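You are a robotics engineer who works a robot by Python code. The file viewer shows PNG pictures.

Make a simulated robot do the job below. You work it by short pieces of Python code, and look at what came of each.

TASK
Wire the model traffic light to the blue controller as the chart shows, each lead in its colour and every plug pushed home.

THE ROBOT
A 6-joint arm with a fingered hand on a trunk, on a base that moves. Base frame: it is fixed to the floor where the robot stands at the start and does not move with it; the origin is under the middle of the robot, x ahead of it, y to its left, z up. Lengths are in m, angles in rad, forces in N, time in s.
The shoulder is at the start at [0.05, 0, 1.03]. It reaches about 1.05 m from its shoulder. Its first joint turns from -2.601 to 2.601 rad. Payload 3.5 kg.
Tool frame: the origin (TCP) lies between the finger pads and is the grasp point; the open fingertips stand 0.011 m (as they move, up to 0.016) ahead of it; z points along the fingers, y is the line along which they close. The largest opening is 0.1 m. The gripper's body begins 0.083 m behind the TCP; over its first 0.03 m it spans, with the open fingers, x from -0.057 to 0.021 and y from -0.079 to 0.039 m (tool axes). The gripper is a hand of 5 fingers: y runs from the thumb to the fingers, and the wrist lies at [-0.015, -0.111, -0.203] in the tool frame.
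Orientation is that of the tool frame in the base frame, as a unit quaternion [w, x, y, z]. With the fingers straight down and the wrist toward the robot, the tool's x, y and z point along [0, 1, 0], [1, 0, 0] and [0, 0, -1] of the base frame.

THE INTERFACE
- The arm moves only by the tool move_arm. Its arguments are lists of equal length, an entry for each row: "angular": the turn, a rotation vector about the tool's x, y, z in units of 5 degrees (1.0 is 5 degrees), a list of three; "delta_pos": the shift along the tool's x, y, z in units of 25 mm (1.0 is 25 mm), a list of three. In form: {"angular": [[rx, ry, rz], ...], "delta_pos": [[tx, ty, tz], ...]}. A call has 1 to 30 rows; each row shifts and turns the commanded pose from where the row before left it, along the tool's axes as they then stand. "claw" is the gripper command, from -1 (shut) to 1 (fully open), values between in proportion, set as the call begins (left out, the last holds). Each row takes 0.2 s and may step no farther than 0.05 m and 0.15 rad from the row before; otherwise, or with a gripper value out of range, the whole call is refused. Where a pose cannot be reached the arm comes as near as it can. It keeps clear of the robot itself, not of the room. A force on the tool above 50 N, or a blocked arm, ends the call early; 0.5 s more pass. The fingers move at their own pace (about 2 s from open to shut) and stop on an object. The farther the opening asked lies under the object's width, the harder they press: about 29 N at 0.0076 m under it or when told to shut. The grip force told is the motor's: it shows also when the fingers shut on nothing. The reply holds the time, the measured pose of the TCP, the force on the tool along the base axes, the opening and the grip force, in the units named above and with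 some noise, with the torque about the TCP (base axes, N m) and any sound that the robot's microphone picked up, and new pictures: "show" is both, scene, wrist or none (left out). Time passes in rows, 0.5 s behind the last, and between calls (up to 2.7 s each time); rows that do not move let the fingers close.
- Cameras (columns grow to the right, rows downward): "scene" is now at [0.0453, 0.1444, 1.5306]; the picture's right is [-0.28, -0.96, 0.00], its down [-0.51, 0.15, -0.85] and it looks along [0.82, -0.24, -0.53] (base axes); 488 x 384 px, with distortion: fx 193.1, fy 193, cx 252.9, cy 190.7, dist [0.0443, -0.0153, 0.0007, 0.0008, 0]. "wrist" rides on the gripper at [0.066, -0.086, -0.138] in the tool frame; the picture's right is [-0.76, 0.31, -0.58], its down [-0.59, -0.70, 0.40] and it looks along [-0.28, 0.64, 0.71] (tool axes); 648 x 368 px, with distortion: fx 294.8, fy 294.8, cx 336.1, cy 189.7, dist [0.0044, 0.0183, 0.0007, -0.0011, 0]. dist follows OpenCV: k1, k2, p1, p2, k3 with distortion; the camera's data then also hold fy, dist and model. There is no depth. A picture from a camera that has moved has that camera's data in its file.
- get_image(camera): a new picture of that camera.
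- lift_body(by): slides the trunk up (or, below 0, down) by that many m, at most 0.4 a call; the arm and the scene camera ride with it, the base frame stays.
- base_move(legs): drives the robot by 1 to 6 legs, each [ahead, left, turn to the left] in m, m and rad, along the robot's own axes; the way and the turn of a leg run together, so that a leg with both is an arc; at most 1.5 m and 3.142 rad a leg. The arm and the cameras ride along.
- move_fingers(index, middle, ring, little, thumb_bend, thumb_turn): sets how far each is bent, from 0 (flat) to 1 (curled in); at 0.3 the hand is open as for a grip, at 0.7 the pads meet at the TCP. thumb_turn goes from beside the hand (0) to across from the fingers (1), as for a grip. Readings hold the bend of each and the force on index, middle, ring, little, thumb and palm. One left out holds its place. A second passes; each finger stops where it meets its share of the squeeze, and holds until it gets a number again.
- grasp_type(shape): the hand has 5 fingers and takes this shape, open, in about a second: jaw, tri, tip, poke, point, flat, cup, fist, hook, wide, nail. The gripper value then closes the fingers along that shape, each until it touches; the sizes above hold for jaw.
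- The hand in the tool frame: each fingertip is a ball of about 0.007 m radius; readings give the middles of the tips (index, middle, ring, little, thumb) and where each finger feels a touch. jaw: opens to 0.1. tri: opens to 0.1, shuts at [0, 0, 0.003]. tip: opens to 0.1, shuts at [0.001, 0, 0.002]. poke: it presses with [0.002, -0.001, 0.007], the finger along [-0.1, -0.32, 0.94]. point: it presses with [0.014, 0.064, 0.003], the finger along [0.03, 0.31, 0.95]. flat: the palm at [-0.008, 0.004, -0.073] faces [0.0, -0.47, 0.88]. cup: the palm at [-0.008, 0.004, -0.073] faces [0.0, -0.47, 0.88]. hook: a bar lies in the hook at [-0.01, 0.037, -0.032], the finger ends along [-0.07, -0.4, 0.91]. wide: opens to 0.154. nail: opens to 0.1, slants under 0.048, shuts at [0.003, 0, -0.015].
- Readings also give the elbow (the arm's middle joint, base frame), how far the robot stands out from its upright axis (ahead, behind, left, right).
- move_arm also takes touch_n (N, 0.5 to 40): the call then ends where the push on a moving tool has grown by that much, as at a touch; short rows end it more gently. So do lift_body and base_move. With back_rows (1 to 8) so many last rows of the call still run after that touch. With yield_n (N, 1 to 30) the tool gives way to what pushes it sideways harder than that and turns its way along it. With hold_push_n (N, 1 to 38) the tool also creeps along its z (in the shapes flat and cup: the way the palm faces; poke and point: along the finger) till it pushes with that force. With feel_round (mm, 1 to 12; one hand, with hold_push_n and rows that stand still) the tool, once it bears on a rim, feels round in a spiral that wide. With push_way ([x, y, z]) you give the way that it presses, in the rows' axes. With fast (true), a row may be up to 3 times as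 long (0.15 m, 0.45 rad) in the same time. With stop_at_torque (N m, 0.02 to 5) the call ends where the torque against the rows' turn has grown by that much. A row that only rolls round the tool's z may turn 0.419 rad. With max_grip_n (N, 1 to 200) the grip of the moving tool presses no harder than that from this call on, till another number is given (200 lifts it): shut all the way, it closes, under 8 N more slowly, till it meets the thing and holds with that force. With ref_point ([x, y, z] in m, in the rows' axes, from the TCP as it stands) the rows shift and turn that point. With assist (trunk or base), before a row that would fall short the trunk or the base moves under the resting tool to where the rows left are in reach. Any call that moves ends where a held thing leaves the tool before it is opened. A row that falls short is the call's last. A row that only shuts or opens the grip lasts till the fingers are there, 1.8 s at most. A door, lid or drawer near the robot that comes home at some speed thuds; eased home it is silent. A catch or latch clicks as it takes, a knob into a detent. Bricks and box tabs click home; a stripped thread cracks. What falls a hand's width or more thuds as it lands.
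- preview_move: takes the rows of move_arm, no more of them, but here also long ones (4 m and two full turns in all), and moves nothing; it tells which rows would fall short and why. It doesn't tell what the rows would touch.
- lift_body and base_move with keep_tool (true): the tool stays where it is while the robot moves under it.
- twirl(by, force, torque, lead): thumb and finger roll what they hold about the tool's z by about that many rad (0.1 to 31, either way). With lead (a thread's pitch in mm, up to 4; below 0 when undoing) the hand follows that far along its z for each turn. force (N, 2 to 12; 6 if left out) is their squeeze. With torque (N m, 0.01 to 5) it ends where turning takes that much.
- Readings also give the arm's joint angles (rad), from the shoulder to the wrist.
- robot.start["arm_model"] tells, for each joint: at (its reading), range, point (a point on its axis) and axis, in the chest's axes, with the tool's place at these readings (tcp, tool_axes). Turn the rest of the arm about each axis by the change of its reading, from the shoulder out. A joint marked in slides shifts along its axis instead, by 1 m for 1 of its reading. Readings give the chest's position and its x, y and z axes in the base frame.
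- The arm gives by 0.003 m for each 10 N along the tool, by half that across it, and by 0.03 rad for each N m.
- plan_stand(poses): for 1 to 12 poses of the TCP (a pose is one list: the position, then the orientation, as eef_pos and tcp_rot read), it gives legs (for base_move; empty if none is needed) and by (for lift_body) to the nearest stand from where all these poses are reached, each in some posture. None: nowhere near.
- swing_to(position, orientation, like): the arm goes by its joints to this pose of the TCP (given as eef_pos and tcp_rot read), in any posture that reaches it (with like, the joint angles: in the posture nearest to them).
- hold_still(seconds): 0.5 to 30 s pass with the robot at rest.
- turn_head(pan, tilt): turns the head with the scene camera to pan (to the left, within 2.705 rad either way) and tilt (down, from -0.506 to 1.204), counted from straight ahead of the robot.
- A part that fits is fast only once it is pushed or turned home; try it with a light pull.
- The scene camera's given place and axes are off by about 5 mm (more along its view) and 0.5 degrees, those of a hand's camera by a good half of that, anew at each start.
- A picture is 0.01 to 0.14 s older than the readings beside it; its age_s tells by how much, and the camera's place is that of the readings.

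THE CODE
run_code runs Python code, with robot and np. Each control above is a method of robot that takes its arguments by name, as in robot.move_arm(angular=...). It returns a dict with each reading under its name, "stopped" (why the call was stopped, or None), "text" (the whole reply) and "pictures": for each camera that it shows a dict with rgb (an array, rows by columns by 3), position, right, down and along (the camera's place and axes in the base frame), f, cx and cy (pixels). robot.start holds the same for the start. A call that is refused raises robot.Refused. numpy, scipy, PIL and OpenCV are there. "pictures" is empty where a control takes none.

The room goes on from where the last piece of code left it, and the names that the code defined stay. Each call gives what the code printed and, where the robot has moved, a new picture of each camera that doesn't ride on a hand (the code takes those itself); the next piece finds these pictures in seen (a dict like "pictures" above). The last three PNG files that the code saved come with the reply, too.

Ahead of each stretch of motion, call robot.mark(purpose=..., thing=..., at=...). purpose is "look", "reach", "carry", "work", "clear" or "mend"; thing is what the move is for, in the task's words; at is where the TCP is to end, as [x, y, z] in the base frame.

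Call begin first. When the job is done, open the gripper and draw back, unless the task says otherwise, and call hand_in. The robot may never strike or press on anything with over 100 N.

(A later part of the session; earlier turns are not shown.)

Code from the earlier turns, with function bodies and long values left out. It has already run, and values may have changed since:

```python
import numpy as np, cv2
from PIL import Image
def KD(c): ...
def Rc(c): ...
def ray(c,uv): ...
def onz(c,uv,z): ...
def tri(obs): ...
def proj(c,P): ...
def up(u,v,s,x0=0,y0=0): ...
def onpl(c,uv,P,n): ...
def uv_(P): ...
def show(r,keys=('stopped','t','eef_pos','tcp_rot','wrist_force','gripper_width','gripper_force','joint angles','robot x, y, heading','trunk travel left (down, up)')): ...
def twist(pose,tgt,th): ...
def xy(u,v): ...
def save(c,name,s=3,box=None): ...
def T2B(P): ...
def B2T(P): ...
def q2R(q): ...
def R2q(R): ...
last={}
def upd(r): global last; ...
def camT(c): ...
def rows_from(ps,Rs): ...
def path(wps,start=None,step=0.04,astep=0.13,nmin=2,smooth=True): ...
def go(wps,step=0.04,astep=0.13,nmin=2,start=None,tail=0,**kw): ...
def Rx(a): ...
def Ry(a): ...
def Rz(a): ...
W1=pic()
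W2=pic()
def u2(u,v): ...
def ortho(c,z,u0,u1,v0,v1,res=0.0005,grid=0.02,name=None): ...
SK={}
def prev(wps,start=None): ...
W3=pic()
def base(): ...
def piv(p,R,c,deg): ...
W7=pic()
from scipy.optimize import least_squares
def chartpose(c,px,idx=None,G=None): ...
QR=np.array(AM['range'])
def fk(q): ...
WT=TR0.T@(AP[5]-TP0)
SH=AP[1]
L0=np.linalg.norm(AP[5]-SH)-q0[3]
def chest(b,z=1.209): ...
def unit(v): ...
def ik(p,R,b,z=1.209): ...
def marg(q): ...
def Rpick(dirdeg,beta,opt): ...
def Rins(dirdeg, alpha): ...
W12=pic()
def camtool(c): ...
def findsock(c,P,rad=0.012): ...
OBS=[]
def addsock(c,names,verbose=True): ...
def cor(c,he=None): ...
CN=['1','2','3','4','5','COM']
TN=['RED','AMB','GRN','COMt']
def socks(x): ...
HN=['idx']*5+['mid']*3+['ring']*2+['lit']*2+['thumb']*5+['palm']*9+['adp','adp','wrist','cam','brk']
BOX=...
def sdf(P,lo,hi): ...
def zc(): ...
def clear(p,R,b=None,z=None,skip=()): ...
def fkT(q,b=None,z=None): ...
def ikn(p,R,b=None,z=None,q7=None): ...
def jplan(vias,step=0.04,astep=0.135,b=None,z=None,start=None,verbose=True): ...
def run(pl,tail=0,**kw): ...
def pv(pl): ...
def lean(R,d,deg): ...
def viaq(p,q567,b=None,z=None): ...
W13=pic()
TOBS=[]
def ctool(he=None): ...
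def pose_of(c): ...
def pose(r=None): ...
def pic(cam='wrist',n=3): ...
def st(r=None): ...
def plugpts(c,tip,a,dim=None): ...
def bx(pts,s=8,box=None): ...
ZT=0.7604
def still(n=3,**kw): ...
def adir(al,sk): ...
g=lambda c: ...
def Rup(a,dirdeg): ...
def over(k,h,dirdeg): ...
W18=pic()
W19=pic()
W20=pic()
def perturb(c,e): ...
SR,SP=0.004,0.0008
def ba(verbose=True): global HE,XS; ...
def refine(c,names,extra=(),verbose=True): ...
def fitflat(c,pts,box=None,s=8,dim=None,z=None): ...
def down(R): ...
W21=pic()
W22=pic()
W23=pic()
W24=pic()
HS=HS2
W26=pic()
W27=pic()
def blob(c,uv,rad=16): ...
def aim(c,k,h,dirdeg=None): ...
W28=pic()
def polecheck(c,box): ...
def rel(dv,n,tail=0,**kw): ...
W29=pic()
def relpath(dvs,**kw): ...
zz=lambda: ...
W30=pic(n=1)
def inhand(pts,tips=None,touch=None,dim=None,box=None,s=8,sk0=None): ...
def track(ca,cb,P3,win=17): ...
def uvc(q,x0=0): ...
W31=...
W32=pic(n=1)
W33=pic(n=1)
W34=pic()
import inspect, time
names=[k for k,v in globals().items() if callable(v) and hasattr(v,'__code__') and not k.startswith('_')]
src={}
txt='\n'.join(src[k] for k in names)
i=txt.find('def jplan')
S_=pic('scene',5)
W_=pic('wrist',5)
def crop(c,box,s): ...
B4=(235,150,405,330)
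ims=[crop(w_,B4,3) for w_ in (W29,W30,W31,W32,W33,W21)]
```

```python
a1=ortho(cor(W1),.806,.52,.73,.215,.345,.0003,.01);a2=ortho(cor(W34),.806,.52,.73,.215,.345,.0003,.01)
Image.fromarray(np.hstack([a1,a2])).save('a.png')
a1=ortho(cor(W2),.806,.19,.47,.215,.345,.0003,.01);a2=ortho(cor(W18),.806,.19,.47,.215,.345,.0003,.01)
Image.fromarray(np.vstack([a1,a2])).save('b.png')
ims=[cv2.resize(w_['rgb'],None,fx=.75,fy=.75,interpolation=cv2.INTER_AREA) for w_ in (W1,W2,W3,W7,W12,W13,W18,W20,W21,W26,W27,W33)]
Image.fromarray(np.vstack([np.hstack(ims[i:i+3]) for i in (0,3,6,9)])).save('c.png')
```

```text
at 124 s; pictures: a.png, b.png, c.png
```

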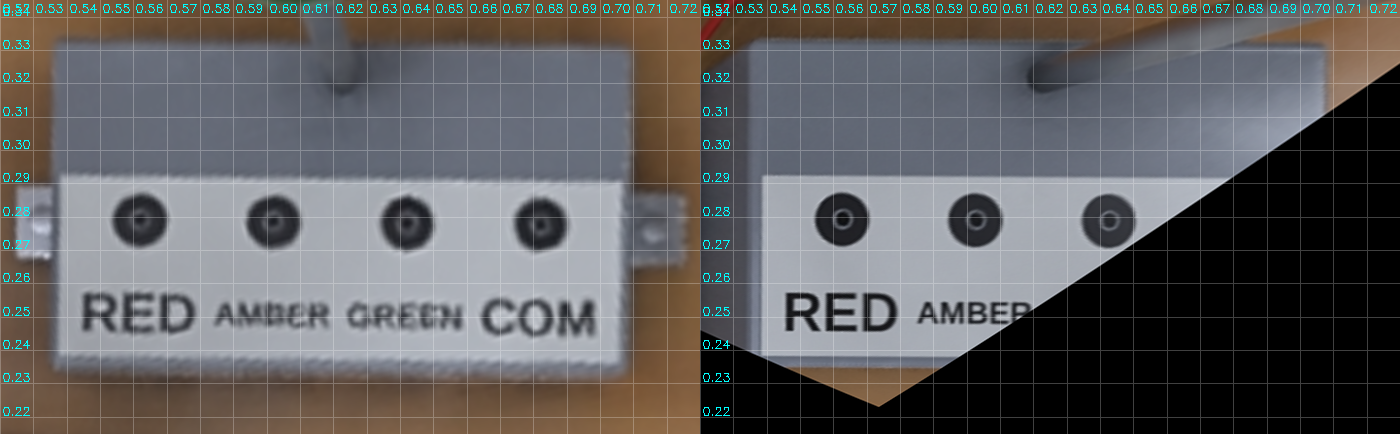

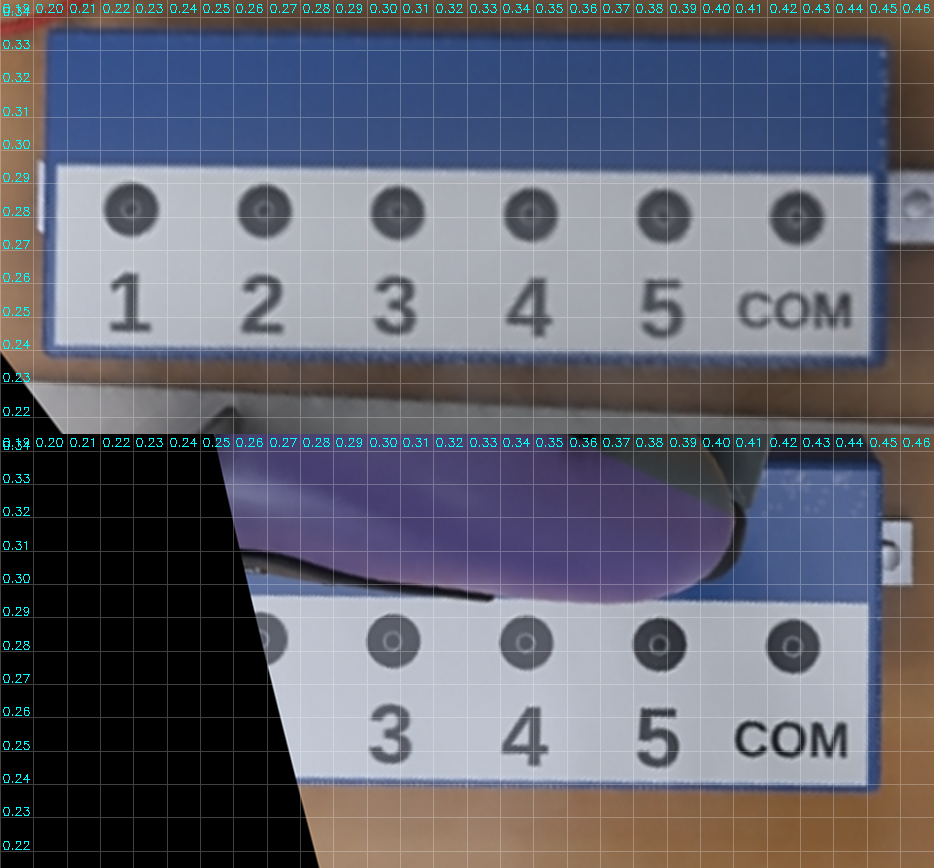

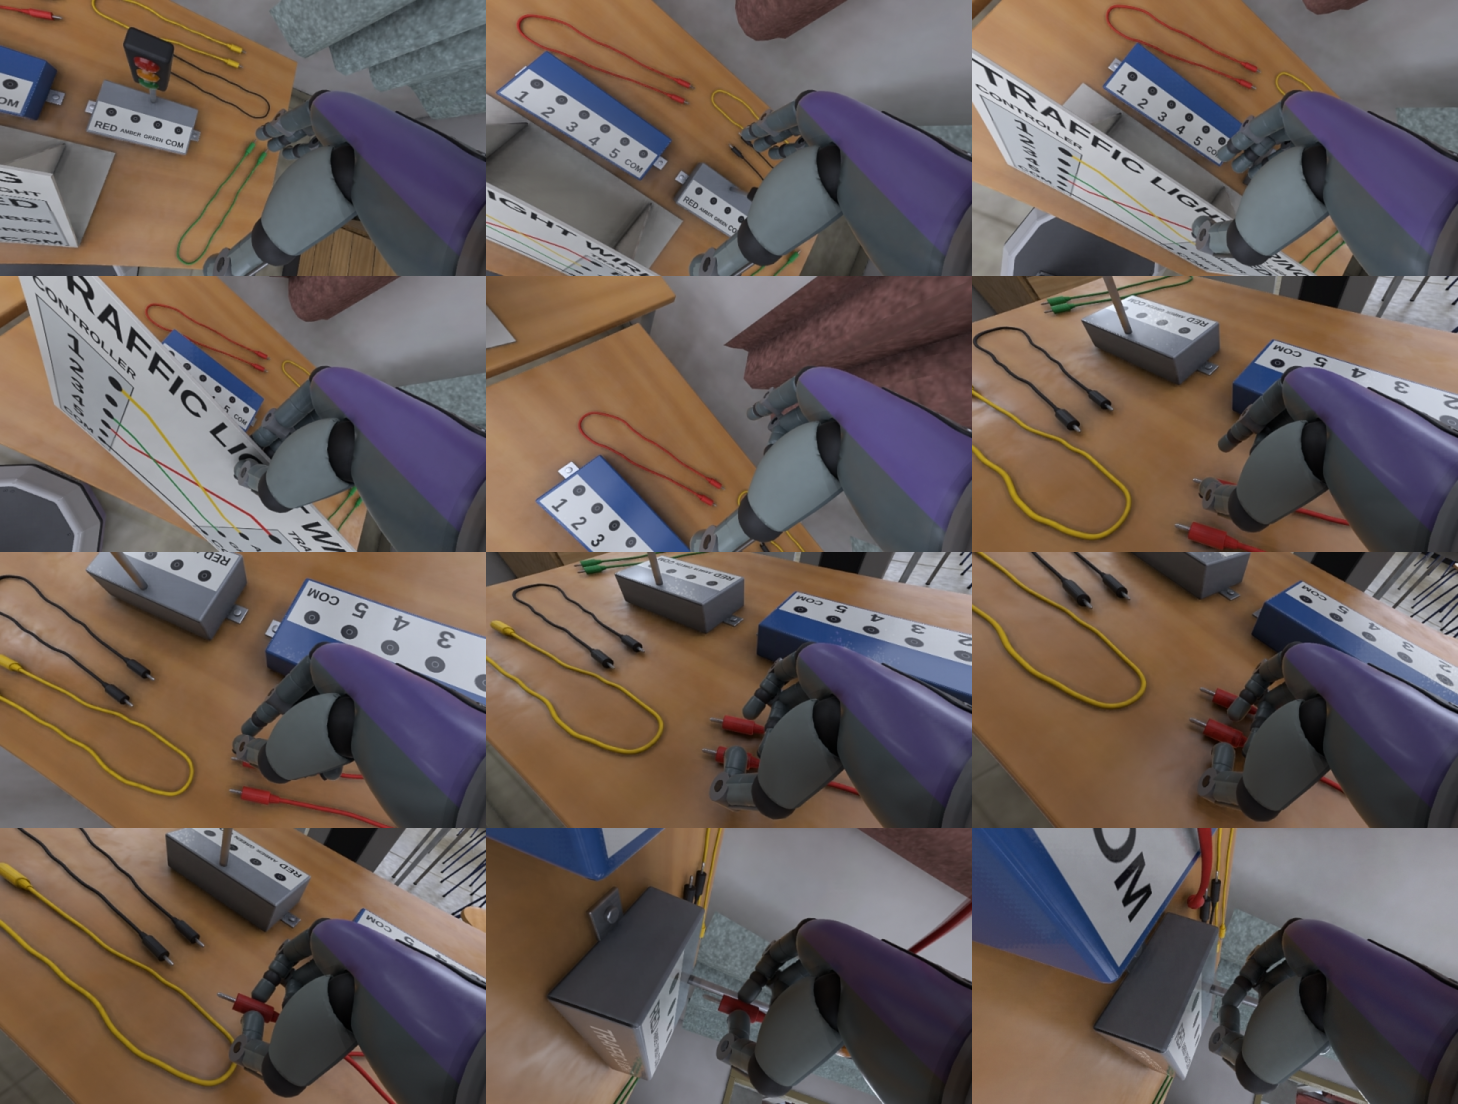

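```python
from scipy.ndimage import map_coordinates, gaussian_filter
HANDP=np.array([(436,116),(411,133),(370,148),(348,188),(332,218),(334,235),(320,248),(318,270),(305,290),(308,312),(350,337),(370,362),(410,360),(470,297),(520,368),(648,368),(648,203),(530,146)],np.int32)
HM=np.zeros((368,648),np.uint8);cv2.fillPoly(HM,[HANDP],1);HM=cv2.dilate(HM,np.ones((7,7),np.uint8))
# geometry vector: ctrl u,v,yaw, tl u,v,yaw, z, ctrl label x0,x1, tl label x0,x1, y0,y1, disc r, disc dz
GEO=np.array([.227,.2828,-.0105,.563,.2792,-.0105,.8062,-.0225,.2225,-.024,.145,-.041,.013,.008,0.])
def mpts():
    L=[]
    for b,(ns,i0) in enumerate(((6,7),(4,9))):
        for t in np.linspace(.04,.96,14): L+=[(b,0,t,0),(b,1,t,0)]
        for t in np.linspace(.02,.98,7*ns): L+=[(b,2,t,0),(b,3,t,0)]
        for k in range(ns):
            for t in np.arange(20)/20: L.append((b,4,t,k))
    return np.array(L)
MP=mpts()
def mgeo(G,M,eps=0.):
    b,ty,t,k=M.T;t=t+eps;b=b.astype(int);x0=np.where(b,G[9],G[7]);x1=np.where(b,G[10],G[8]);y0,y1=G[11],G[12]
    # traversed so that the bright side is always on the same hand
    x=np.select([ty==0,ty==1,ty==2,ty==3],[x0,x1,x0+(x1-x0)*t,x1+(x0-x1)*t],k*.04+G[13]*np.cos(-2*np.pi*t))
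    y=np.select([ty==0,ty==1,ty==2,ty==3],[y1+(y0-y1)*t,y0+(y1-y0)*t,y0+0*t,y1+0*t],G[13]*np.sin(-2*np.pi*t))
    yaw=np.where(b,G[5],G[2]);cs,sn=np.cos(yaw),np.sin(yaw)
    return np.c_[np.where(b,G[3],G[0])+cs*x-sn*y,np.where(b,G[4],G[1])+sn*x+cs*y,G[6]+(ty==4)*G[14]]
def pj(c,P):
    q=(np.atleast_2d(P)-c['position'])@Rc(c);z=np.maximum(q[:,2],1e-3);x=q[:,0]/z;y=q[:,1]/z;K,D=KD(c);r2=np.minimum(x*x+y*y,9);k=1+D[0]*r2+D[1]*r2**2
    return np.c_[K[0,0]*(x*k+2*D[2]*x*y+D[3]*(r2+2*x*x))+K[0,2],K[1,1]*(y*k+D[2]*(r2+2*y*y)+2*D[3]*x*y)+K[1,2]]
def samp(im,P): return map_coordinates(im,[P[...,1],P[...,0]],order=3,prefilter=False,mode='nearest')
def medges(cc,G,half,mask=None,M=None,coarse=False):
    M=MP if M is None else M;X=mgeo(G,M);P=pj(cc,X);T=pj(cc,mgeo(G,M,1e-3))-P;T/=np.linalg.norm(T,axis=1)[:,None]+1e-12
    N=np.c_[T[:,1],-T[:,0]]
    ok=(P[:,0]>8)&(P[:,0]<640)&(P[:,1]>8)&(P[:,1]<360)&((X-cc['position'])@cc['along']>.03)
    ok[ok]&=(HM if mask is None else mask)[P[ok,1].astype(int),P[ok,0].astype(int)]==0
    M,P,N=M[ok],P[ok],N[ok];im=cc['rgb'].astype(float)[...,:2].mean(2)
    if coarse:
        sh=np.array([(i,j) for i in np.arange(-half,half+.1,1) for j in np.arange(-half,half+.1,1)])
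        d=samp(im,P[None]+sh[:,None]+N[None]*1.2)-samp(im,P[None]+sh[:,None]-N[None]*1.2)
        s0=sh[np.clip(d,-40,40).sum(1).argmax()];P=P+s0;half=2.5
    ts=np.arange(-half-.5,half+.51,.125);pr=samp(im,P[:,None]+ts[None,:,None]*N[:,None]);gr=pr[:,8:]-pr[:,:-8];tt=ts[4:-4]
    i=gr.argmax(1);good=(i>0)&(i<len(tt)-1)&(gr.max(1)>7);i=np.clip(i,1,len(tt)-2);r_=np.arange(len(i))
    y0,y1,y2=gr[r_,i-1],gr[r_,i],gr[r_,i+1];off=tt[i]+.125*.5*(y0-y2)/np.minimum(y0-2*y1+y2,-1e-9)
    return M[good],(P+N*off[:,None])[good],N[good]
def eres(cc,G,E): return ((pj(cc,mgeo(G,E[0]))-E[1])*E[2]).sum(1)
def rob(r,s): return np.sign(r)*s*np.sqrt(np.log1p((r/s)**2))
def efit(c,mask=None,half=7,verbose=True,sp=None,sr=None):
    e=np.zeros(6);sp=sp or .0012;sr=sr or .005
    for it,(hf,s_) in enumerate(((half,1.),(2.5,.6),(1.5,.35),(1.25,.3))):
        E=medges(cor(perturb(c,e)),GEO,hf,mask,coarse=it==0)
        if len(E[0])<10: break
        S=least_squares(lambda e:np.r_[e[:3]/sr,e[3:]/sp,rob(eres(cor(perturb(c,e)),GEO,E)+EB,s_)/.5],e,x_scale=.001,max_nfev=12);e=S.x
    d=cor(perturb(c,e));d['e']=e;d['E']=E;r_=eres(d,GEO,E)+EB;d['q']=(len(r_),float(np.mean(abs(r_)<.5)))
    if verbose: print('efit n',len(r_),'inl',round(d['q'][1],2),'med',np.median(abs(r_)).round(2),'tcp shift',((d['pose'][0]-c['pose'][0])*1000).round(1),'rot',(e[:3]*1000).round(1))
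    return d
EB=0.
HE=np.r_[np.radians([.24,.10,-.06]),-.0001,.0001,.0005]
LS=[W1,W2,W3,W12,W13,W18,W19,W20,W21,W26,W27,W31,W33,W34]
HM2=HM.copy();HM2[110:,330:]=1
MS=[HM2]*4+[HM]*10
FT=[efit(c_,m_) for c_,m_ in zip(LS,MS)]
```

```text
efit n 198 inl 0.93 med 0.15 tcp shift [ 0.6 -0.4  1.7] rot [ 0.6  0.3 -0.5]
efit n 314 inl 0.96 med 0.13 tcp shift [-1.8  0.2  0.5] rot [ 2.3 -1.  -0.2]
efit n 199 inl 1.0 med 0.09 tcp shift [-1.4 -0.  -0.4] rot [-0.5  1.  -1.7]
efit n 135 inl 1.0 med 0.06 tcp shift [-0.6  0.4 -1.1] rot [ 2.4  2.2 -0.3]
efit n 220 inl 0.97 med 0.13 tcp shift [-1.7 -0.7  0.2] rot [ 9.2 -0.4 -0.6]
efit n 219 inl 1.0 med 0.14 tcp shift [-0.8 -0.7  0.1] rot [ 8.1 -1.5 -0.3]
efit n 217 inl 1.0 med 0.11 tcp shift [-0.7 -0.7  0.1] rot [ 2.6 -3.6  1.3]
efit n 309 inl 1.0 med 0.1 tcp shift [ 1.7  0.3 -0.1] rot [ 3.7 -5.   2.6]
efit n 177 inl 1.0 med 0.06 tcp shift [ 0.4 -1.6 -1.2] rot [ 1.1 -1.5 -1.2]
efit n 147 inl 0.94 med 0.08 tcp shift [-0.1  0.8  0.6] rot [ 2.7 -1.  -2.6]
efit n 163 inl 0.98 med 0.09 tcp shift [ 1.5  2.  -0.1] rot [0.3 4.1 2.9]
efit n 166 inl 0.96 med 0.08 tcp shift [2.2 1.1 1.1] rot [-0.3  2.3  5.1]
efit n 179 inl 0.94 med 0.18 tcp shift [1.2 1.7 1.4] rot [-1.6  2.7  0.1]
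efit n 102 inl 0.99 med 0.06 tcp shift [ 1.5  0.9 -0.5] rot [ 4.4  0.1 -7. ]
at 124 s; pictures: none, as the robot has not moved
```

```python
def eba(LS,FT,verbose=True):
    global GEO,HE,EB
    n=len(LS)
    def f(x):
        G=x[:15];he=x[15:21];eb=x[21];out=[he[:3]/.006,he[3:]/.003,[G[14]/.0005]]
        for i in range(n):
            e=x[22+6*i:28+6*i];out+=[e[:3]/SR,e[3:]/SP,rob(eres(cor(perturb(LS[i],e),he),G,FT[i]['E'])+eb,.3)/.4]
        for c,X,uv,sg in TOBS: out.append((proj(ctool(he),X)-uv)/sg)
        return np.concatenate(out)
    x0=np.r_[GEO,HE,EB,np.concatenate([d['e'] for d in FT])];xs=np.full(len(x0),.001);xs[21]=.3
    s=least_squares(f,x0,x_scale=xs,max_nfev=10);GEO=s.x[:15];HE=s.x[15:21];EB=s.x[21]
    sd=np.sqrt(np.diag(np.linalg.inv(s.jac.T@s.jac)))
    for i,k in enumerate(CN): SK[k]=np.array([GEO[0]+.04*i*np.cos(GEO[2]),GEO[1]+.04*i*np.sin(GEO[2]),GEO[6]])
    for i,k in enumerate(TN): SK[k]=np.array([GEO[3]+.04*i*np.cos(GEO[5]),GEO[4]+.04*i*np.sin(GEO[5]),GEO[6]])
    if verbose:
        print('cost',2*s.cost,len(s.fun),'GEO',(GEO*1000).round(2),'sd',(sd[:15]*1000).round(2),'EB',EB);print('HE',np.degrees(HE[:3]),HE[3:]*1000,np.degrees(sd[15:18]),sd[18:21]*1000);print((s.x[22:].reshape(-1,6)*1000).round(1))
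eba(LS,FT)
FT=[efit(c_,m_) for c_,m_ in zip(LS,MS)]
print([ (X,uv,sg) for c_,X,uv,sg in TOBS])
```

```text
cost 239.38698837397897 2846 GEO [227.4  283.3  -12.61 562.32 279.07 -12.88 805.16 -22.62 222.49 -23.98
 144.37 -41.1   13.11   8.05  -0.  ] sd [0.41 0.36 1.52 0.42 0.41 1.51 0.45 0.11 0.07 0.07 0.19 0.05 0.04 0.03
 0.02] EB -0.03777437897855835
HE [0.1763 0.0662 0.1227] [0.0474 0.1769 2.533 ] [0.0741 0.0657 0.0831] [0.2851 0.2782 0.4923]
[[ 0.3 -0.4  0.8 -0.2  0.  -0.5]
 [ 1.8  1.6  1.1 -1.   0.1  0.4]
 [ 0.2  2.  -0.5 -0.2  0.1 -0.6]
 [ 1.8  1.9  1.  -0.1  0.2  0.3]
 [ 3.7  0.9  0.5  0.2 -1.1  0.9]
 [ 3.   2.6 -1.5  0.4 -1.1  0.4]
 [-2.7  0.1  0.5 -0.1 -0.3  0. ]
 [-0.9 -2.6  1.2  1.5  0.7 -0.7]
 [-2.  -0.6  0.9  0.3 -0.2 -1. ]
 [-1.2 -0.4  0.1 -0.7  0.8  0.1]
 [-0.2  2.3  2.2 -0.3  0.4 -0.9]
 [-0.7  0.9  5.   0.1 -0.8  0.5]
 [-1.4  1.5  0.2  0.1  0.9  0.8]
 [ 1.1  1.1 -5.9  0.1  0.2  0.3]]
efit n 198 inl 1.0 med 0.07 tcp shift [-1.  -0.5  0.1] rot [ 0.3 -0.4  0.7]
efit n 315 inl 1.0 med 0.05 tcp shift [-1.3  0.1  0.4] rot [1.7 1.2 1.1]
efit n 199 inl 1.0 med 0.05 tcp shift [-1.4 -0.   0.7] rot [ 0.1  2.  -0.5]
efit n 135 inl 1.0 med 0.04 tcp shift [-0.3  0.5  0.1] rot [1.7 1.8 1. ]
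efit n 221 inl 1.0 med 0.09 tcp shift [-1.4 -1.2 -0.6] rot [4.  0.8 0.6]
efit n 219 inl 1.0 med 0.06 tcp shift [-0.1 -0.7  0.1] rot [ 3.4  2.6 -1.5]
efit n 216 inl 1.0 med 0.06 tcp shift [-0.1 -0.8  0. ] rot [-2.7  0.1  0.5]
efit n 310 inl 0.99 med 0.07 tcp shift [ 2.1  0.7 -0.3] rot [-1.1 -2.5  1. ]
efit n 177 inl 1.0 med 0.05 tcp shift [ 0.5 -0.5 -0.8] rot [-2.2 -0.5  0.9]
efit n 147 inl 0.99 med 0.06 tcp shift [-0.7  0.6  0.2] rot [-1.3 -0.5  0.3]
efit n 166 inl 0.98 med 0.09 tcp shift [-0.7  0.9 -1.4] rot [-0.2  2.3  1.9]
efit n 179 inl 0.98 med 0.07 tcp shift [-0.5  0.   0.3] rot [0.2 0.8 4.9]
efit n 178 inl 0.96 med 0.1 tcp shift [-0.   0.8  0.4] rot [-1.   1.3  0.1]
efit n 103 inl 0.99 med 0.04 tcp shift [ 0.4 -0.2  0.3] rot [ 1.   1.3 -6. ]
[(array([0.0006, 0.0201, 0.0032]), array([337.8125, 224.6875]), 0.8), (array([ 0.0002, -0.0213,  0.0033]), array([316.3125, 281.8125]), 1.5), (array([0.0009, 0.0159, 0.004 ]), array([334.9375, 228.0625]), 1.0), (array([ 0.0029,  0.019 , -0.014 ]), array([352.4375, 212.4375]), 1.0), (array([ 0.0025, -0.0209, -0.015 ]), array([333.3125, 272.6875]), 1.2)]
at 124 s; pictures: none, as the robot has not moved
```

```python
PD=np.array([.0145,.0277,.00625,.002])  # pin length, body length, body radius, pin radius
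def pmodel():
    L=[]
    for sg in(1,-1):
        for t in np.linspace(.06,.94,22): L.append((0,sg,t))
        for t in np.linspace(.42,.85,5): L.append((1,sg,t))
        for t in (.72,.8,.87): L.append((2,sg,t))
        for t in np.linspace(.3,.85,7): L.append((3,sg,t))
    for t in(-.3,0,.3): L.append((4,1,t))
    return np.array(L)
PM=pmodel()
def psil(c,tip,a,M,D=None):
    """outline points and outward normals in the picture"""
    lp,lb,rb,rp=PD if D is None else D;ty,sg,t=M.T;o=c['position']
    v=o-tip;v=v-a*(v@a);L=np.linalg.norm(v);v=v/L;n_=np.cross(a,v)
    def P3(t):
        s=np.select([ty==0,ty==1,ty==2,ty==3],[lp+lb*t,lp+0*t,lp+lb+0*t,lp*t],rp*(1-np.cos(t)))
        r=np.where(ty<3,rb,rp);k=r/L;h=(o-tip)@a+s
        lat=np.where((ty==1)|(ty==2),t,np.where(ty==4,np.sin(t),np.sqrt(1-k*k)))*sg
        dep=np.where(ty==1,-np.sign(h)*np.sqrt(np.maximum(1-t*t,0)),np.where(ty==2,np.sign(h)*np.sqrt(np.maximum(1-t*t,0)),np.where(ty==4,0,k)))
        X=tip-s[:,None]*a+r[:,None]*(lat[:,None]*n_+dep[:,None]*v)
        return X,np.where(((ty==0)|(ty==3))[:,None],sg[:,None]*n_,np.where(ty==2,-1,1)[:,None]*a)
    X,Od=P3(t);P=pj(c,X);T=pj(c,P3(t+.01)[0])-P;T/=np.linalg.norm(T,axis=1)[:,None]+1e-12;N=np.c_[T[:,1],-T[:,0]]
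    N*=np.sign(((pj(c,X+Od*.0005)-P)*N).sum(1))[:,None];return P,N
def score(im,col):
    r,g_,b=[im[...,i].astype(float) for i in range(3)];S=r+g_+b+20
    if col=='red': return np.clip(((r-g_)/S-.18)/.14,0,1)
    if col=='yellow': return np.clip(((g_-b)/S-.2)/.08,0,1)
    if col=='green': return np.clip(((g_-r)/S-.06)/.12,0,1)
    return np.clip((50-(r+g_+b)/3)/18,0,1)
def occl(c,tips):
    """fingertips that hide parts of the plug"""
    m=np.zeros((368,648),np.uint8);ct=ctool();T=np.array(tips)
    i0,t0=pj(ct,T[[0,4]]);
    cv2.line(m,tuple(np.round(i0*8).astype(int)),tuple(np.round((i0+[18,-26])*8).astype(int)),1,33,8,3)
    cv2.line(m,tuple(np.round(t0*8).astype(int)),tuple(np.round((t0+[0,30])*8).astype(int)),1,35,8,3)
    cv2.fillPoly(m,[np.array([(648,150),(412,195),(385,220),(370,248),(360,285),(360,367),(648,367)],np.int32)],1);return m
def pedges(im,P,N,M,col,half,mask):
    ok=(P[:,0]>8)&(P[:,0]<640)&(P[:,1]>8)&(P[:,1]<360);ok[ok]&=mask[P[ok,1].round().astype(int),P[ok,0].round().astype(int)]==0
    P,N,M=P[ok],N[ok],M[ok];ts=np.arange(-half-2,half+2.01,.125);Q=P[:,None]+ts[None,:,None]*N[:,None]
    pr=np.stack([samp(im[...,k].astype(float),Q) for k in range(3)],-1);sc=score(pr,col)
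    gr=np.linalg.norm(pr[:,20:-12]-pr[:,12:-20],axis=2);tt=ts[16:-16];body=(M[:,0]<3)[:,None]
    wt=np.where(body,np.clip(sc[:,:-32]-sc[:,32:],0.0,1)**.5,np.exp(-tt**2/8)[None])
    i=(gr*wt).argmax(1);r_=np.arange(len(i));val=(gr*wt)[r_,i]
    for _ in range(8):
        i=np.clip(i,1,len(tt)-2);i=i+(gr[r_,i+1]>gr[r_,i])-((gr[r_,i-1]>gr[r_,i])&~(gr[r_,i+1]>gr[r_,i])).astype(int)
    good=(i>0)&(i<len(tt)-1)&(val>np.where(body[:,0],5,7));i=np.clip(i,1,len(tt)-2)
    y0,y1,y2=gr[r_,i-1],gr[r_,i],gr[r_,i+1];off=tt[i]+np.clip(.125*.5*(y0-y2)/np.minimum(y0-2*y1+y2,-1e-9),-.12,.12)
    return M[good],(P+N*off[:,None])[good],N[good]
def pres(c,tip,a,E,D=None): return ((psil(c,tip,a,E[0],D)[0]-E[1])*E[2]).sum(1)
def pw(E): return np.select([E[0][:,0]==0,E[0][:,0]==1,E[0][:,0]==2,E[0][:,0]==3],[.35,.25,.35,.6],.35)
def pcoarse(c,im,col,mask,cands):
    sc=gaussian_filter(score(im,col),.7);best=None;M=PM[PM[:,0]<3];w=np.where(M[:,0]==0,1,2.)
    for x,tip,a in cands:
        P,N=psil(c,tip,a,M);Pi=np.clip(P.round().astype(int),0,[647,367]);v=mask[Pi[:,1],Pi[:,0]]==0
        s=((samp(sc,P-1.5*N)-samp(sc,P+1.5*N))*w*v).sum()
        if best is None or s>best[0]: best=(s,x)
    return best[1]
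def pdraw(c,im,tip,a,E,box,s=8):
    o=crop(dict(rgb=im),box,s);P,N=psil(c,tip,a,PM)
    for q in P: cv2.circle(o,tuple(((q-box[:2]+.5)*s).astype(int)),1,(0,255,255),-1)
    if E is not None:
        for q in E[1]: cv2.circle(o,tuple(((q-box[:2]+.5)*s).astype(int)),1,(255,255,0),-1)
    return o
def flatfit(c,tip0,dir0,col,mask=None,rng=.004,verbose=True):
    mask=HM if mask is None else mask;z=ZT+PD[2];im=c['rgb'];mk=lambda x:(np.array([x[0],x[1],z])+.028*(Rz(x[2])@[1.,0,0]),Rz(x[2])@np.array([1.,0,0]))
    C=np.array(tip0[:2])-.028*(Rz(dir0)@[1.,0,0])[:2];gs=np.arange(-rng,rng+1e-6,.001)
    x=pcoarse(c,im,col,mask,[(x,*mk(x)) for x in[np.array([C[0]+i,C[1]+j,dir0+k]) for i in gs for j in gs for k in(-5,0,5)]])
    for hf,s_ in((2.5,.8),(1.5,.4),(1.25,.3)):
        E=pedges(im,*psil(c,*mk(x),PM),PM,col,hf,mask)
        x=least_squares(lambda x:rob(pres(c,*mk(x),E),s_)/pw(E),x,x_scale=[.001,.001,1],max_nfev=15).x
    r_=pres(c,*mk(x),E)
    if verbose: print('flat tip',mk(x)[0].round(4),'dir',round(x[2],1),'n',np.bincount(E[0][:,0].astype(int),minlength=5),'mean res',[round(float(np.median(r_[E[0][:,0]==k])),2) if (E[0][:,0]==k).any() else None for k in range(5)])
    return mk(x)[0],x[2],E
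W22f=efit(W22);W23f=efit(W23);out=[];FL=[]
for cc,t0,d0,m_ in((FT[8],(.428,.47),2,occl(W21,W21['tips'])),(W22f,(.428,.47),2,occl(W22,W22['tips'])),(FT[13],(.485,.444),25,HM),(FT[13],(.574,.396),52,HM)):
    tp,dr,E=flatfit(cc,t0,d0,'red',m_,.006);a_=Rz(dr)@[1.,0,0];q=pj(cc,tp-.024*a_)[0].astype(int);FL.append((cc,tp,dr,E))
    out.append(pdraw(cc,cc['rgb'],tp,a_,E,(q[0]-48,q[1]-34,q[0]+48,q[1]+34),7))
Image.fromarray(np.vstack([np.hstack(out[:2]),np.hstack(out[2:])])).save('a.png')
```

```text
efit n 169 inl 0.99 med 0.07 tcp shift [ 1.1  0.8 -0.3] rot [-3.2 -3.2  1.2]
efit n 169 inl 1.0 med 0.05 tcp shift [ 1.2 -0.4 -0.6] rot [-1.3 -0.7  2.1]
flat tip [0.4269 0.4758 0.7666] dir 19.2 n [37 10  4 11  2] mean res [0.04, -0.04, -0.09, 0.28, 0.51]
flat tip [0.4258 0.4712 0.7666] dir 2.1 n [12  5  3  5  0] mean res [-0.09, 0.18, 0.12, -0.07, None]
flat tip [0.4875 0.4471 0.7666] dir 25.4 n [35 10  3  8  0] mean res [-0.03, 0.04, 0.3, 0.71, None]
flat tip [0.577  0.3976 0.7666] dir 51.0 n [44 10  0 10  0] mean res [0.12, 0.01, None, 0.42, None]
at 124 s; pictures: a.png
```

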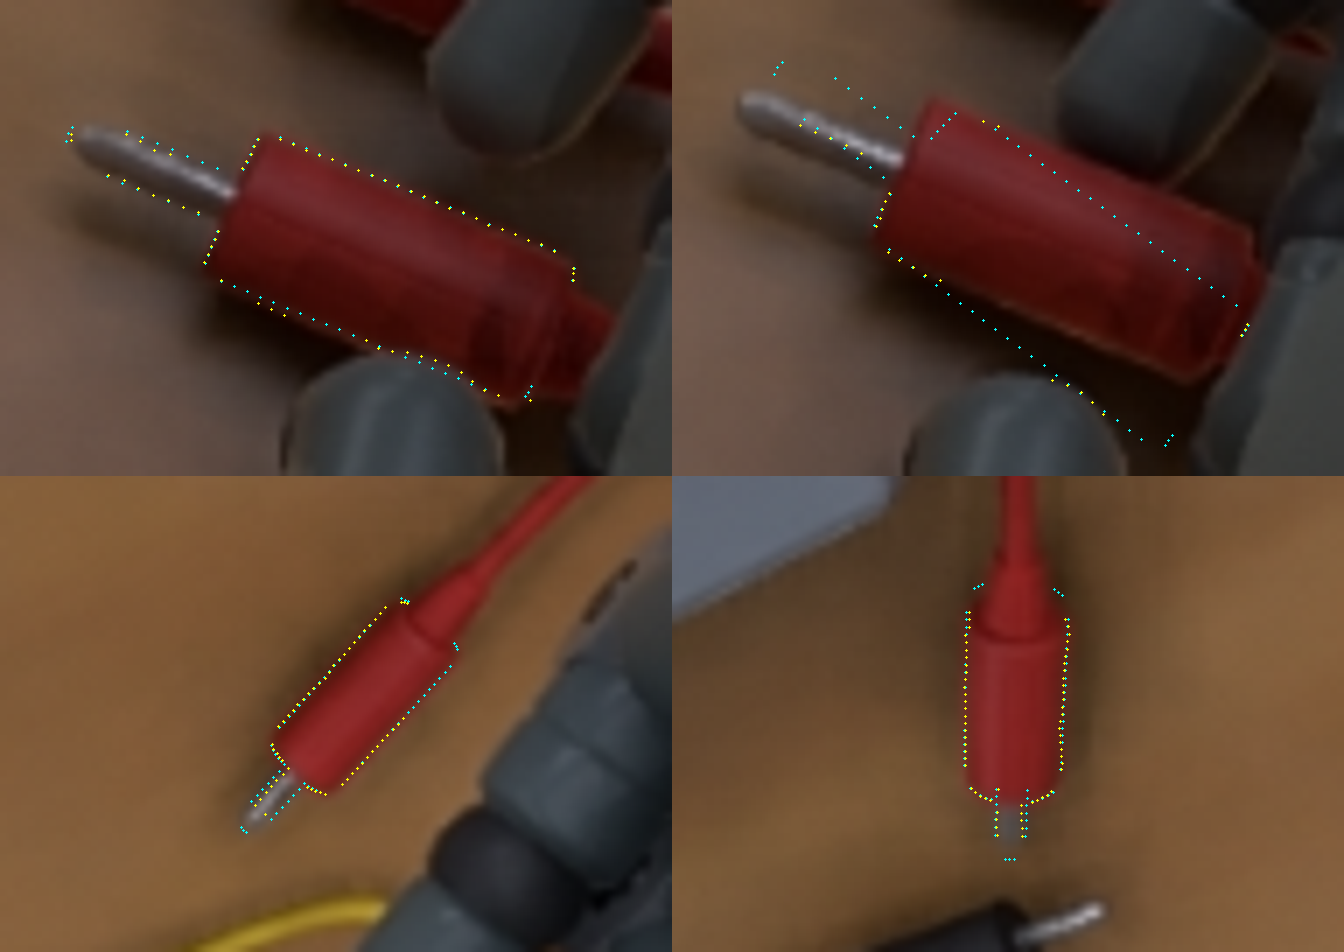

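```python
FL=[];out=[]
for cc in(FT[8],W22f,W23f):
    tp,dr,E=flatfit(cc,(.4269,.4758),19,'red',occl(cc,cc['tips']),.004);FL.append((cc,tp,dr,E));a_=Rz(dr)@[1.,0,0]
    p_,R_=cc['pose'];at=R_.T@a_;print('  in tool',(R_.T@(tp-p_)*1000).round(1),'alpha',np.degrees(np.arctan2(at[0],at[2])).round(1),'skew',np.degrees(np.arcsin(at[1])).round(1),(cc['tips'][[0,4]]*1000).round(1).tolist())
def f(x):
    D=x[:4];return np.concatenate([rob(pres(cc,np.array([x[4+3*i],x[5+3*i],ZT+D[2]]),Rz(x[6+3*i])@np.array([1.,0,0]),E,D),.3)/pw(E) for i,(cc,tp,dr,E) in enumerate(FL)])
s=least_squares(f,np.r_[PD,np.concatenate([[tp[0],tp[1],dr] for cc,tp,dr,E in FL])],x_scale=np.r_[[.001]*4,[.001,.001,1]*3]);print(s.x[:4]*1000,np.sqrt(np.diag(np.linalg.inv(s.jac.T@s.jac)))[:4]*1000)
def hpose(x,T):
    """x: grip distance, outward offset, side offset, alpha, skew"""
    M=(T[0]+T[4])/2;a=adir(x[3],x[4]);o=unit(np.cross(a,[0,1,0]));return M+a*x[0]+o*x[1]+np.cross(o,a)*x[2],a
def hfit(c,col,x0,wide=True,sy=.0004,ssk=1.,y0=0.,sk0=0.,verbose=True,tips=None):
    ct=ctool();T=np.array(c['tips'] if tips is None else tips);im=c['rgb'];mask=occl(c,T);x=np.array(x0,float)
    d=T[0]-T[4];skn=lambda al:np.degrees(-(d[0]*np.sin(np.radians(al))+d[2]*np.cos(np.radians(al)))/d[1])
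    if wide:
        x=pcoarse(ct,im,col,mask,[(y,*hpose(y,T)) for y in[x+[i,j,0,k,0] for i in np.arange(-.004,.0041,.001) for j in(-.002,0,.002,.004) for k in(-12,-8,-4,0,4,8)]])
    for hf,s_ in((3,.9),(1.75,.5),(1.25,.3)):
        E=pedges(im,*psil(ct,*hpose(x,T),PM),PM,col,hf,mask)
        S=least_squares(lambda x:np.r_[rob(pres(ct,*hpose(x,T),E),s_)/pw(E),(x[2]-y0)/sy,(x[4]-sk0-skn(x[3]))/ssk],x,x_scale=[.001,.001,.001,1,1],max_nfev=15);x=S.x
    tip,a=hpose(x,T);r_=pres(ct,tip,a,E);sd=np.sqrt(np.diag(np.linalg.pinv(S.jac.T@S.jac)))
    n_=np.bincount(E[0][:,0].astype(int),minlength=5)
    if verbose: print('hfit tip',(tip*1000).round(1),'grip,out,side',(x[:3]*1000).round(1),'al,sk',x[3:].round(1),'skn',skn(x[3]).round(1),'sd',(sd[:3]*1000).round(1),sd[3:].round(1),'n',n_,'res',[round(float(np.median(r_[E[0][:,0]==k])),2) if n_[k] else None for k in range(5)],'inl',np.mean(abs(r_)<.5).round(2))
    return dict(x=x,tip=tip,a=a,E=E,n=n_,inl=np.mean(abs(r_)<.5),im=im)
PD0=PD.copy();PD=s.x[:4].copy()
out=[];t0=time.time()
for nm in('W23','W24','W25','W26','W27','W28','W29','W30','W31'):
    print(nm,end=' ');H=hfit(globals()[nm],'red',[.031,.002,0,66,0]);out.append(pdraw(ctool(),H['im'],H['tip'],H['a'],H['E'],(280,200,380,275),5))
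print(time.time()-t0)
Image.fromarray(np.vstack([np.hstack(out[i:i+3]) for i in(0,3,6)])).save('a.png')
```

```text
flat tip [0.4269 0.4759 0.7666] dir 19.4 n [40 10  4 14  3] mean res [0.01, -0.04, -0.1, 0.41, 0.88]
  in tool [29.   2.7  7.2] alpha 67.7 skew -1.0 [[3.1, 18.3, -14.2], [2.7, -19.3, -14.1]]
flat tip [0.4263 0.4765 0.7666] dir 17.9 n [28 10  4 14  2] mean res [-0.1, -0.14, -0.09, 0.73, 0.76]
  in tool [30.5  3.6 -1.2] alpha 67.5 skew 0.0 [[2.8, 17.3, -14.2], [2.7, -19.3, -14.1]]
flat tip [0.4249 0.4822 0.7666] dir 19.9 n [0 7 0 7 0] mean res [None, 0.01, None, 0.02, None]
  in tool [32.   1.1 -2.1] alpha 67.6 skew -1.9 [[5.7, 11.2, -15.0], [3.4, -12.2, -16.5]]
[13.9419 27.7341  6.4187  1.6178] [0.117  0.1    0.0418 0.0771]
W23 hfit tip [31.5 -2.5 -3.6] grip,out,side [29.4  3.1  0.5] al,sk [71.8 -4.9] skn -6.5 sd [0.2 0.4 0.2] [1.1 0.7] n [14 10  5 12  2] res [0.15, 0.05, 0.09, 0.17, -0.19] inl 0.95
W24 hfit tip [30.7 -1.7 -0.7] grip,out,side [30.8  2.4  0.4] al,sk [66.9 -1.7] skn -1.1 sd [0.1 0.5 0.3] [0.8 0.5] n [16 10  5 14  3] res [0.18, 0.08, 0.44, 0.07, -0.09] inl 0.79
W25 hfit tip [30.8 -1.7 -0.8] grip,out,side [30.8  2.4  0.4] al,sk [67.1 -1.6] skn -1.1 sd [0.1 0.4 0.3] [0.8 0.5] n [15 10  6 14  3] res [0.16, 0.06, 0.19, 0.02, -0.12] inl 0.81
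W26 hfit tip [31.1 -1.6 -1.3] grip,out,side [30.8  2.5  0.6] al,sk [68.4 -1.8] skn -1.1 sd [0.1 0.5 0.3] [0.9 0.6] n [16 10  6 14  3] res [0.2, 0.03, 0.17, 0.22, -0.17] inl 0.76
W27 hfit tip [30.4 -1.7  0.5] grip,out,side [30.6  3.8  0.7] al,sk [68.1 -2.3] skn -1.2 sd [0.2 0.5 0.3] [1.1 0.6] n [13 10  5 14  3] res [0.41, 0.04, 0.26, -0.16, -0.11] inl 0.8
W28 hfit tip [30.4 -1.8  0.7] grip,out,side [30.6  4.   0.6] al,sk [67.9 -2.3] skn -1.2 sd [0.  0.5 0.3] [0.8 0.5] n [13 10  5 14  3] res [0.21, 0.07, 0.36, -0.09, -0.06] inl 0.8
W29 hfit tip [28.3 -2.   2.9] grip,out,side [29.9  4.5  0.4] al,sk [63.7 -2.2] skn -1.3 sd [0.1 0.6 0.4] [1.4 0.9] n [13 10  3 14  2] res [0.21, -0.01, 1.14, -0.01, -1.45] inl 0.74
W30 hfit tip [28.1 -3.2  1.9] grip,out,side [29.7  5.5  0.5] al,sk [66.2 -4.3] skn -4.8 sd [0.  0.6 0.4] [1.5 0.9] n [14 10  3 14  3] res [0.21, -0.01, 0.98, -0.0, 1.32] inl 0.73
W31 hfit tip [27.5 -3.   3.4] grip,out,side [30.   5.8  0.5] al,sk [63.8 -3.8] skn -4.7 sd [0.1 0.6 0.4] [0.8 0.5] n [14 10  5 14  3] res [0.13, -0.0, 1.55, -0.19, 0.06] inl 0.76
4.803602695465088
at 124 s; pictures: a.png
```

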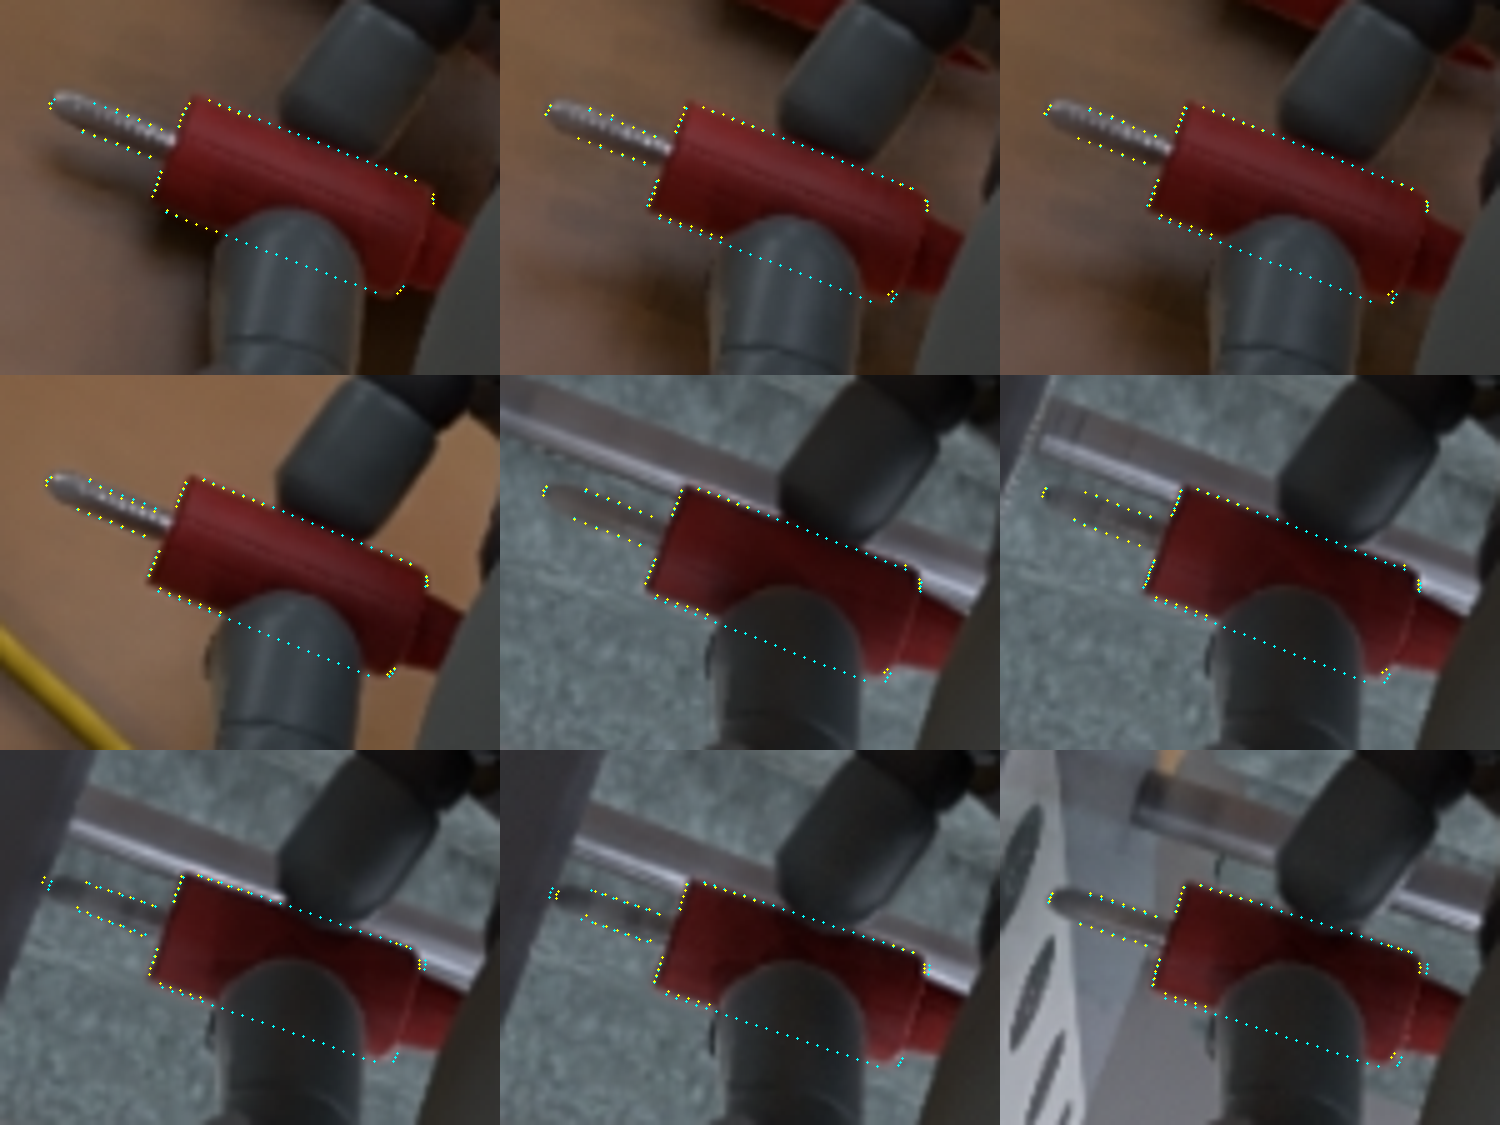

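```python
def occl(c,tips):
    m=np.zeros((368,648),np.uint8);ct=ctool();T=np.array(tips);i0,t0=pj(ct,T[[0,4]])
    cv2.line(m,tuple(np.round((i0+[1,-3])*8).astype(int)),tuple(np.round((i0+[18,-26])*8).astype(int)),1,27,8,3)
    cv2.line(m,tuple(np.round((t0+[0,1])*8).astype(int)),tuple(np.round((t0+[0,30])*8).astype(int)),1,33,8,3)
    cv2.fillPoly(m,[np.array([(648,150),(412,195),(385,220),(370,248),(360,285),(360,367),(648,367)],np.int32)],1);return m
PD=np.array([.0141,.0277,.0063,.0018])
H=hfit(W23,'red',[.031,.002,0,66,0]);p_,R_=W23f['pose'];t_=p_+R_@H['tip'];a_=R_@H['a'];print('hfit in table',t_,a_, 'centre z',(t_-.028*a_)[2]-ZT)
tp,dr,E=flatfit(W23f,t_,np.degrees(np.arctan2(a_[1],a_[0])),'red',occl(W23,W23['tips']),.002)
at=R_.T@Rz(dr)@[1.,0,0];tt=R_.T@(tp-p_);T_=W23['tips'];M_=(T_[0]+T_[4])/2;o_=unit(np.cross(at,[0,1,0]));e_=tt-M_
print('in tool',(tt*1000).round(1),np.degrees(np.arctan2(at[0],at[2])).round(1),np.degrees(np.arcsin(at[1])).round(1),'grip,out,side',(np.array([e_@at,e_@o_,e_@np.cross(o_,at)])*1000).round(1))
FL[2]=(W23f,tp,dr,E)
HSQ=[(nm,hfit(globals()[nm],'red',[.031,.002,0,66,0],verbose=False)) for nm in('W24','W25','W26','W27','W28','W31')]
def f(x):
    D=x[:4];o=[rob(pres(cc,np.array([x[4+3*i],x[5+3*i],ZT+D[2]]),Rz(x[6+3*i])@np.array([1.,0,0]),E,D),.3)/pw(E) for i,(cc,tp,dr,E) in enumerate(FL)]
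    for i,(nm,H) in enumerate(HSQ):
        y=x[14+5*i:19+5*i];o+=[rob(pres(ctool(),*hpose(y,globals()[nm]['tips']),H['E'],D),.3)/pw(H['E']),[(y[2]-x[13])/.0003,(y[4]-H['x'][4])/5]]
    return np.concatenate(o)
s=least_squares(f,np.r_[PD,np.concatenate([[tp[0],tp[1],dr] for cc,tp,dr,E in FL]),0,np.concatenate([H['x'] for _,H in HSQ])],x_scale=np.r_[[.001]*4,[.001,.001,1]*3,.001,[.001,.001,.001,1,1]*6],max_nfev=30)
sd=np.sqrt(np.diag(np.linalg.inv(s.jac.T@s.jac)));print(s.x[:4]*1000,sd[:4]*1000,'y0',s.x[13]*1000,sd[13]*1000);print((s.x[14:].reshape(-1,5)*[1000,1000,1000,1,1]).round(1));print((sd[14:].reshape(-1,5)*[1000,1000,1000,1,1]).round(1))
for nm in('W23','W24','W25','W26','W27','W28','W29','W30','W31'): print(nm,(globals()[nm]['tips'][[0,4]]*1000).round(1).tolist())
m_=occl(W26,W26['tips']);im=W26['rgb'].copy();im[m_>0]=im[m_>0]//2+[0,60,0];Image.fromarray(crop(dict(rgb=im),(270,180,400,300),6)).save('a.png')
```

```text
hfit tip [31.7 -2.9 -4. ] grip,out,side [29.6  2.7  0.3] al,sk [72.  -5.3] skn -6.5 sd [0.1 0.4 0.2] [1.  0.6] n [20 10  5 14  3] res [-0.04, 0.03, 0.12, 0.4, -0.04] inl 0.83
hfit in table [0.4227 0.4857 0.7683] [0.9158 0.3944 0.0758] centre z 0.005727970914022662
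flat tip [0.4235 0.4848 0.7667] dir 20.2 n [20 10  5 14  3] mean res [-0.06, -0.1, -0.15, 0.46, 0.37]
in tool [31.5 -1.8 -2.4] 67.6 -2.2 grip,out,side [30.   2.  -0.2]
[14.0622 27.8223  6.278   1.6681] [0.0756 0.064  0.0212 0.0373] y0 2.0467084737673216 0.2709827765308843
[[30.9  4.7  2.1 67.7 -2.7]
 [30.9  4.7  2.1 68.2 -2.8]
 [30.9  4.   1.7 68.1 -2. ]
 [30.7  5.4  2.1 67.6 -3. ]
 [30.7  5.5  2.  67.6 -3.2]
 [30.2  8.5  2.3 64.3 -4.4]]
[[0.1 0.5 0.3 1.  0.7]
 [0.2 0.6 0.3 1.3 0.8]
 [0.1 0.5 0.3 1.  0.7]
 [0.2 0.6 0.3 1.1 0.7]
 [0.2 0.6 0.3 1.1 0.7]
 [0.2 0.6 0.3 0.9 0.6]]
W23 [[5.7, 11.2, -15.0], [3.4, -12.2, -16.5]]
W24 [[3.6, 10.6, -15.0], [3.1, -13.0, -15.0]]
W25 [[3.6, 10.6, -15.0], [3.1, -13.0, -15.0]]
W26 [[3.6, 10.6, -15.0], [3.1, -13.0, -15.0]]
W27 [[3.7, 9.9, -14.3], [3.3, -12.3, -14.6]]
W28 [[3.7, 9.9, -14.3], [3.3, -12.3, -14.6]]
W29 [[3.7, 9.9, -14.3], [3.3, -12.3, -14.6]]
W30 [[4.2, 9.2, -15.2], [2.1, -12.2, -14.9]]
W31 [[4.2, 9.2, -15.2], [2.1, -12.2, -14.9]]
at 124 s; pictures: a.png
```

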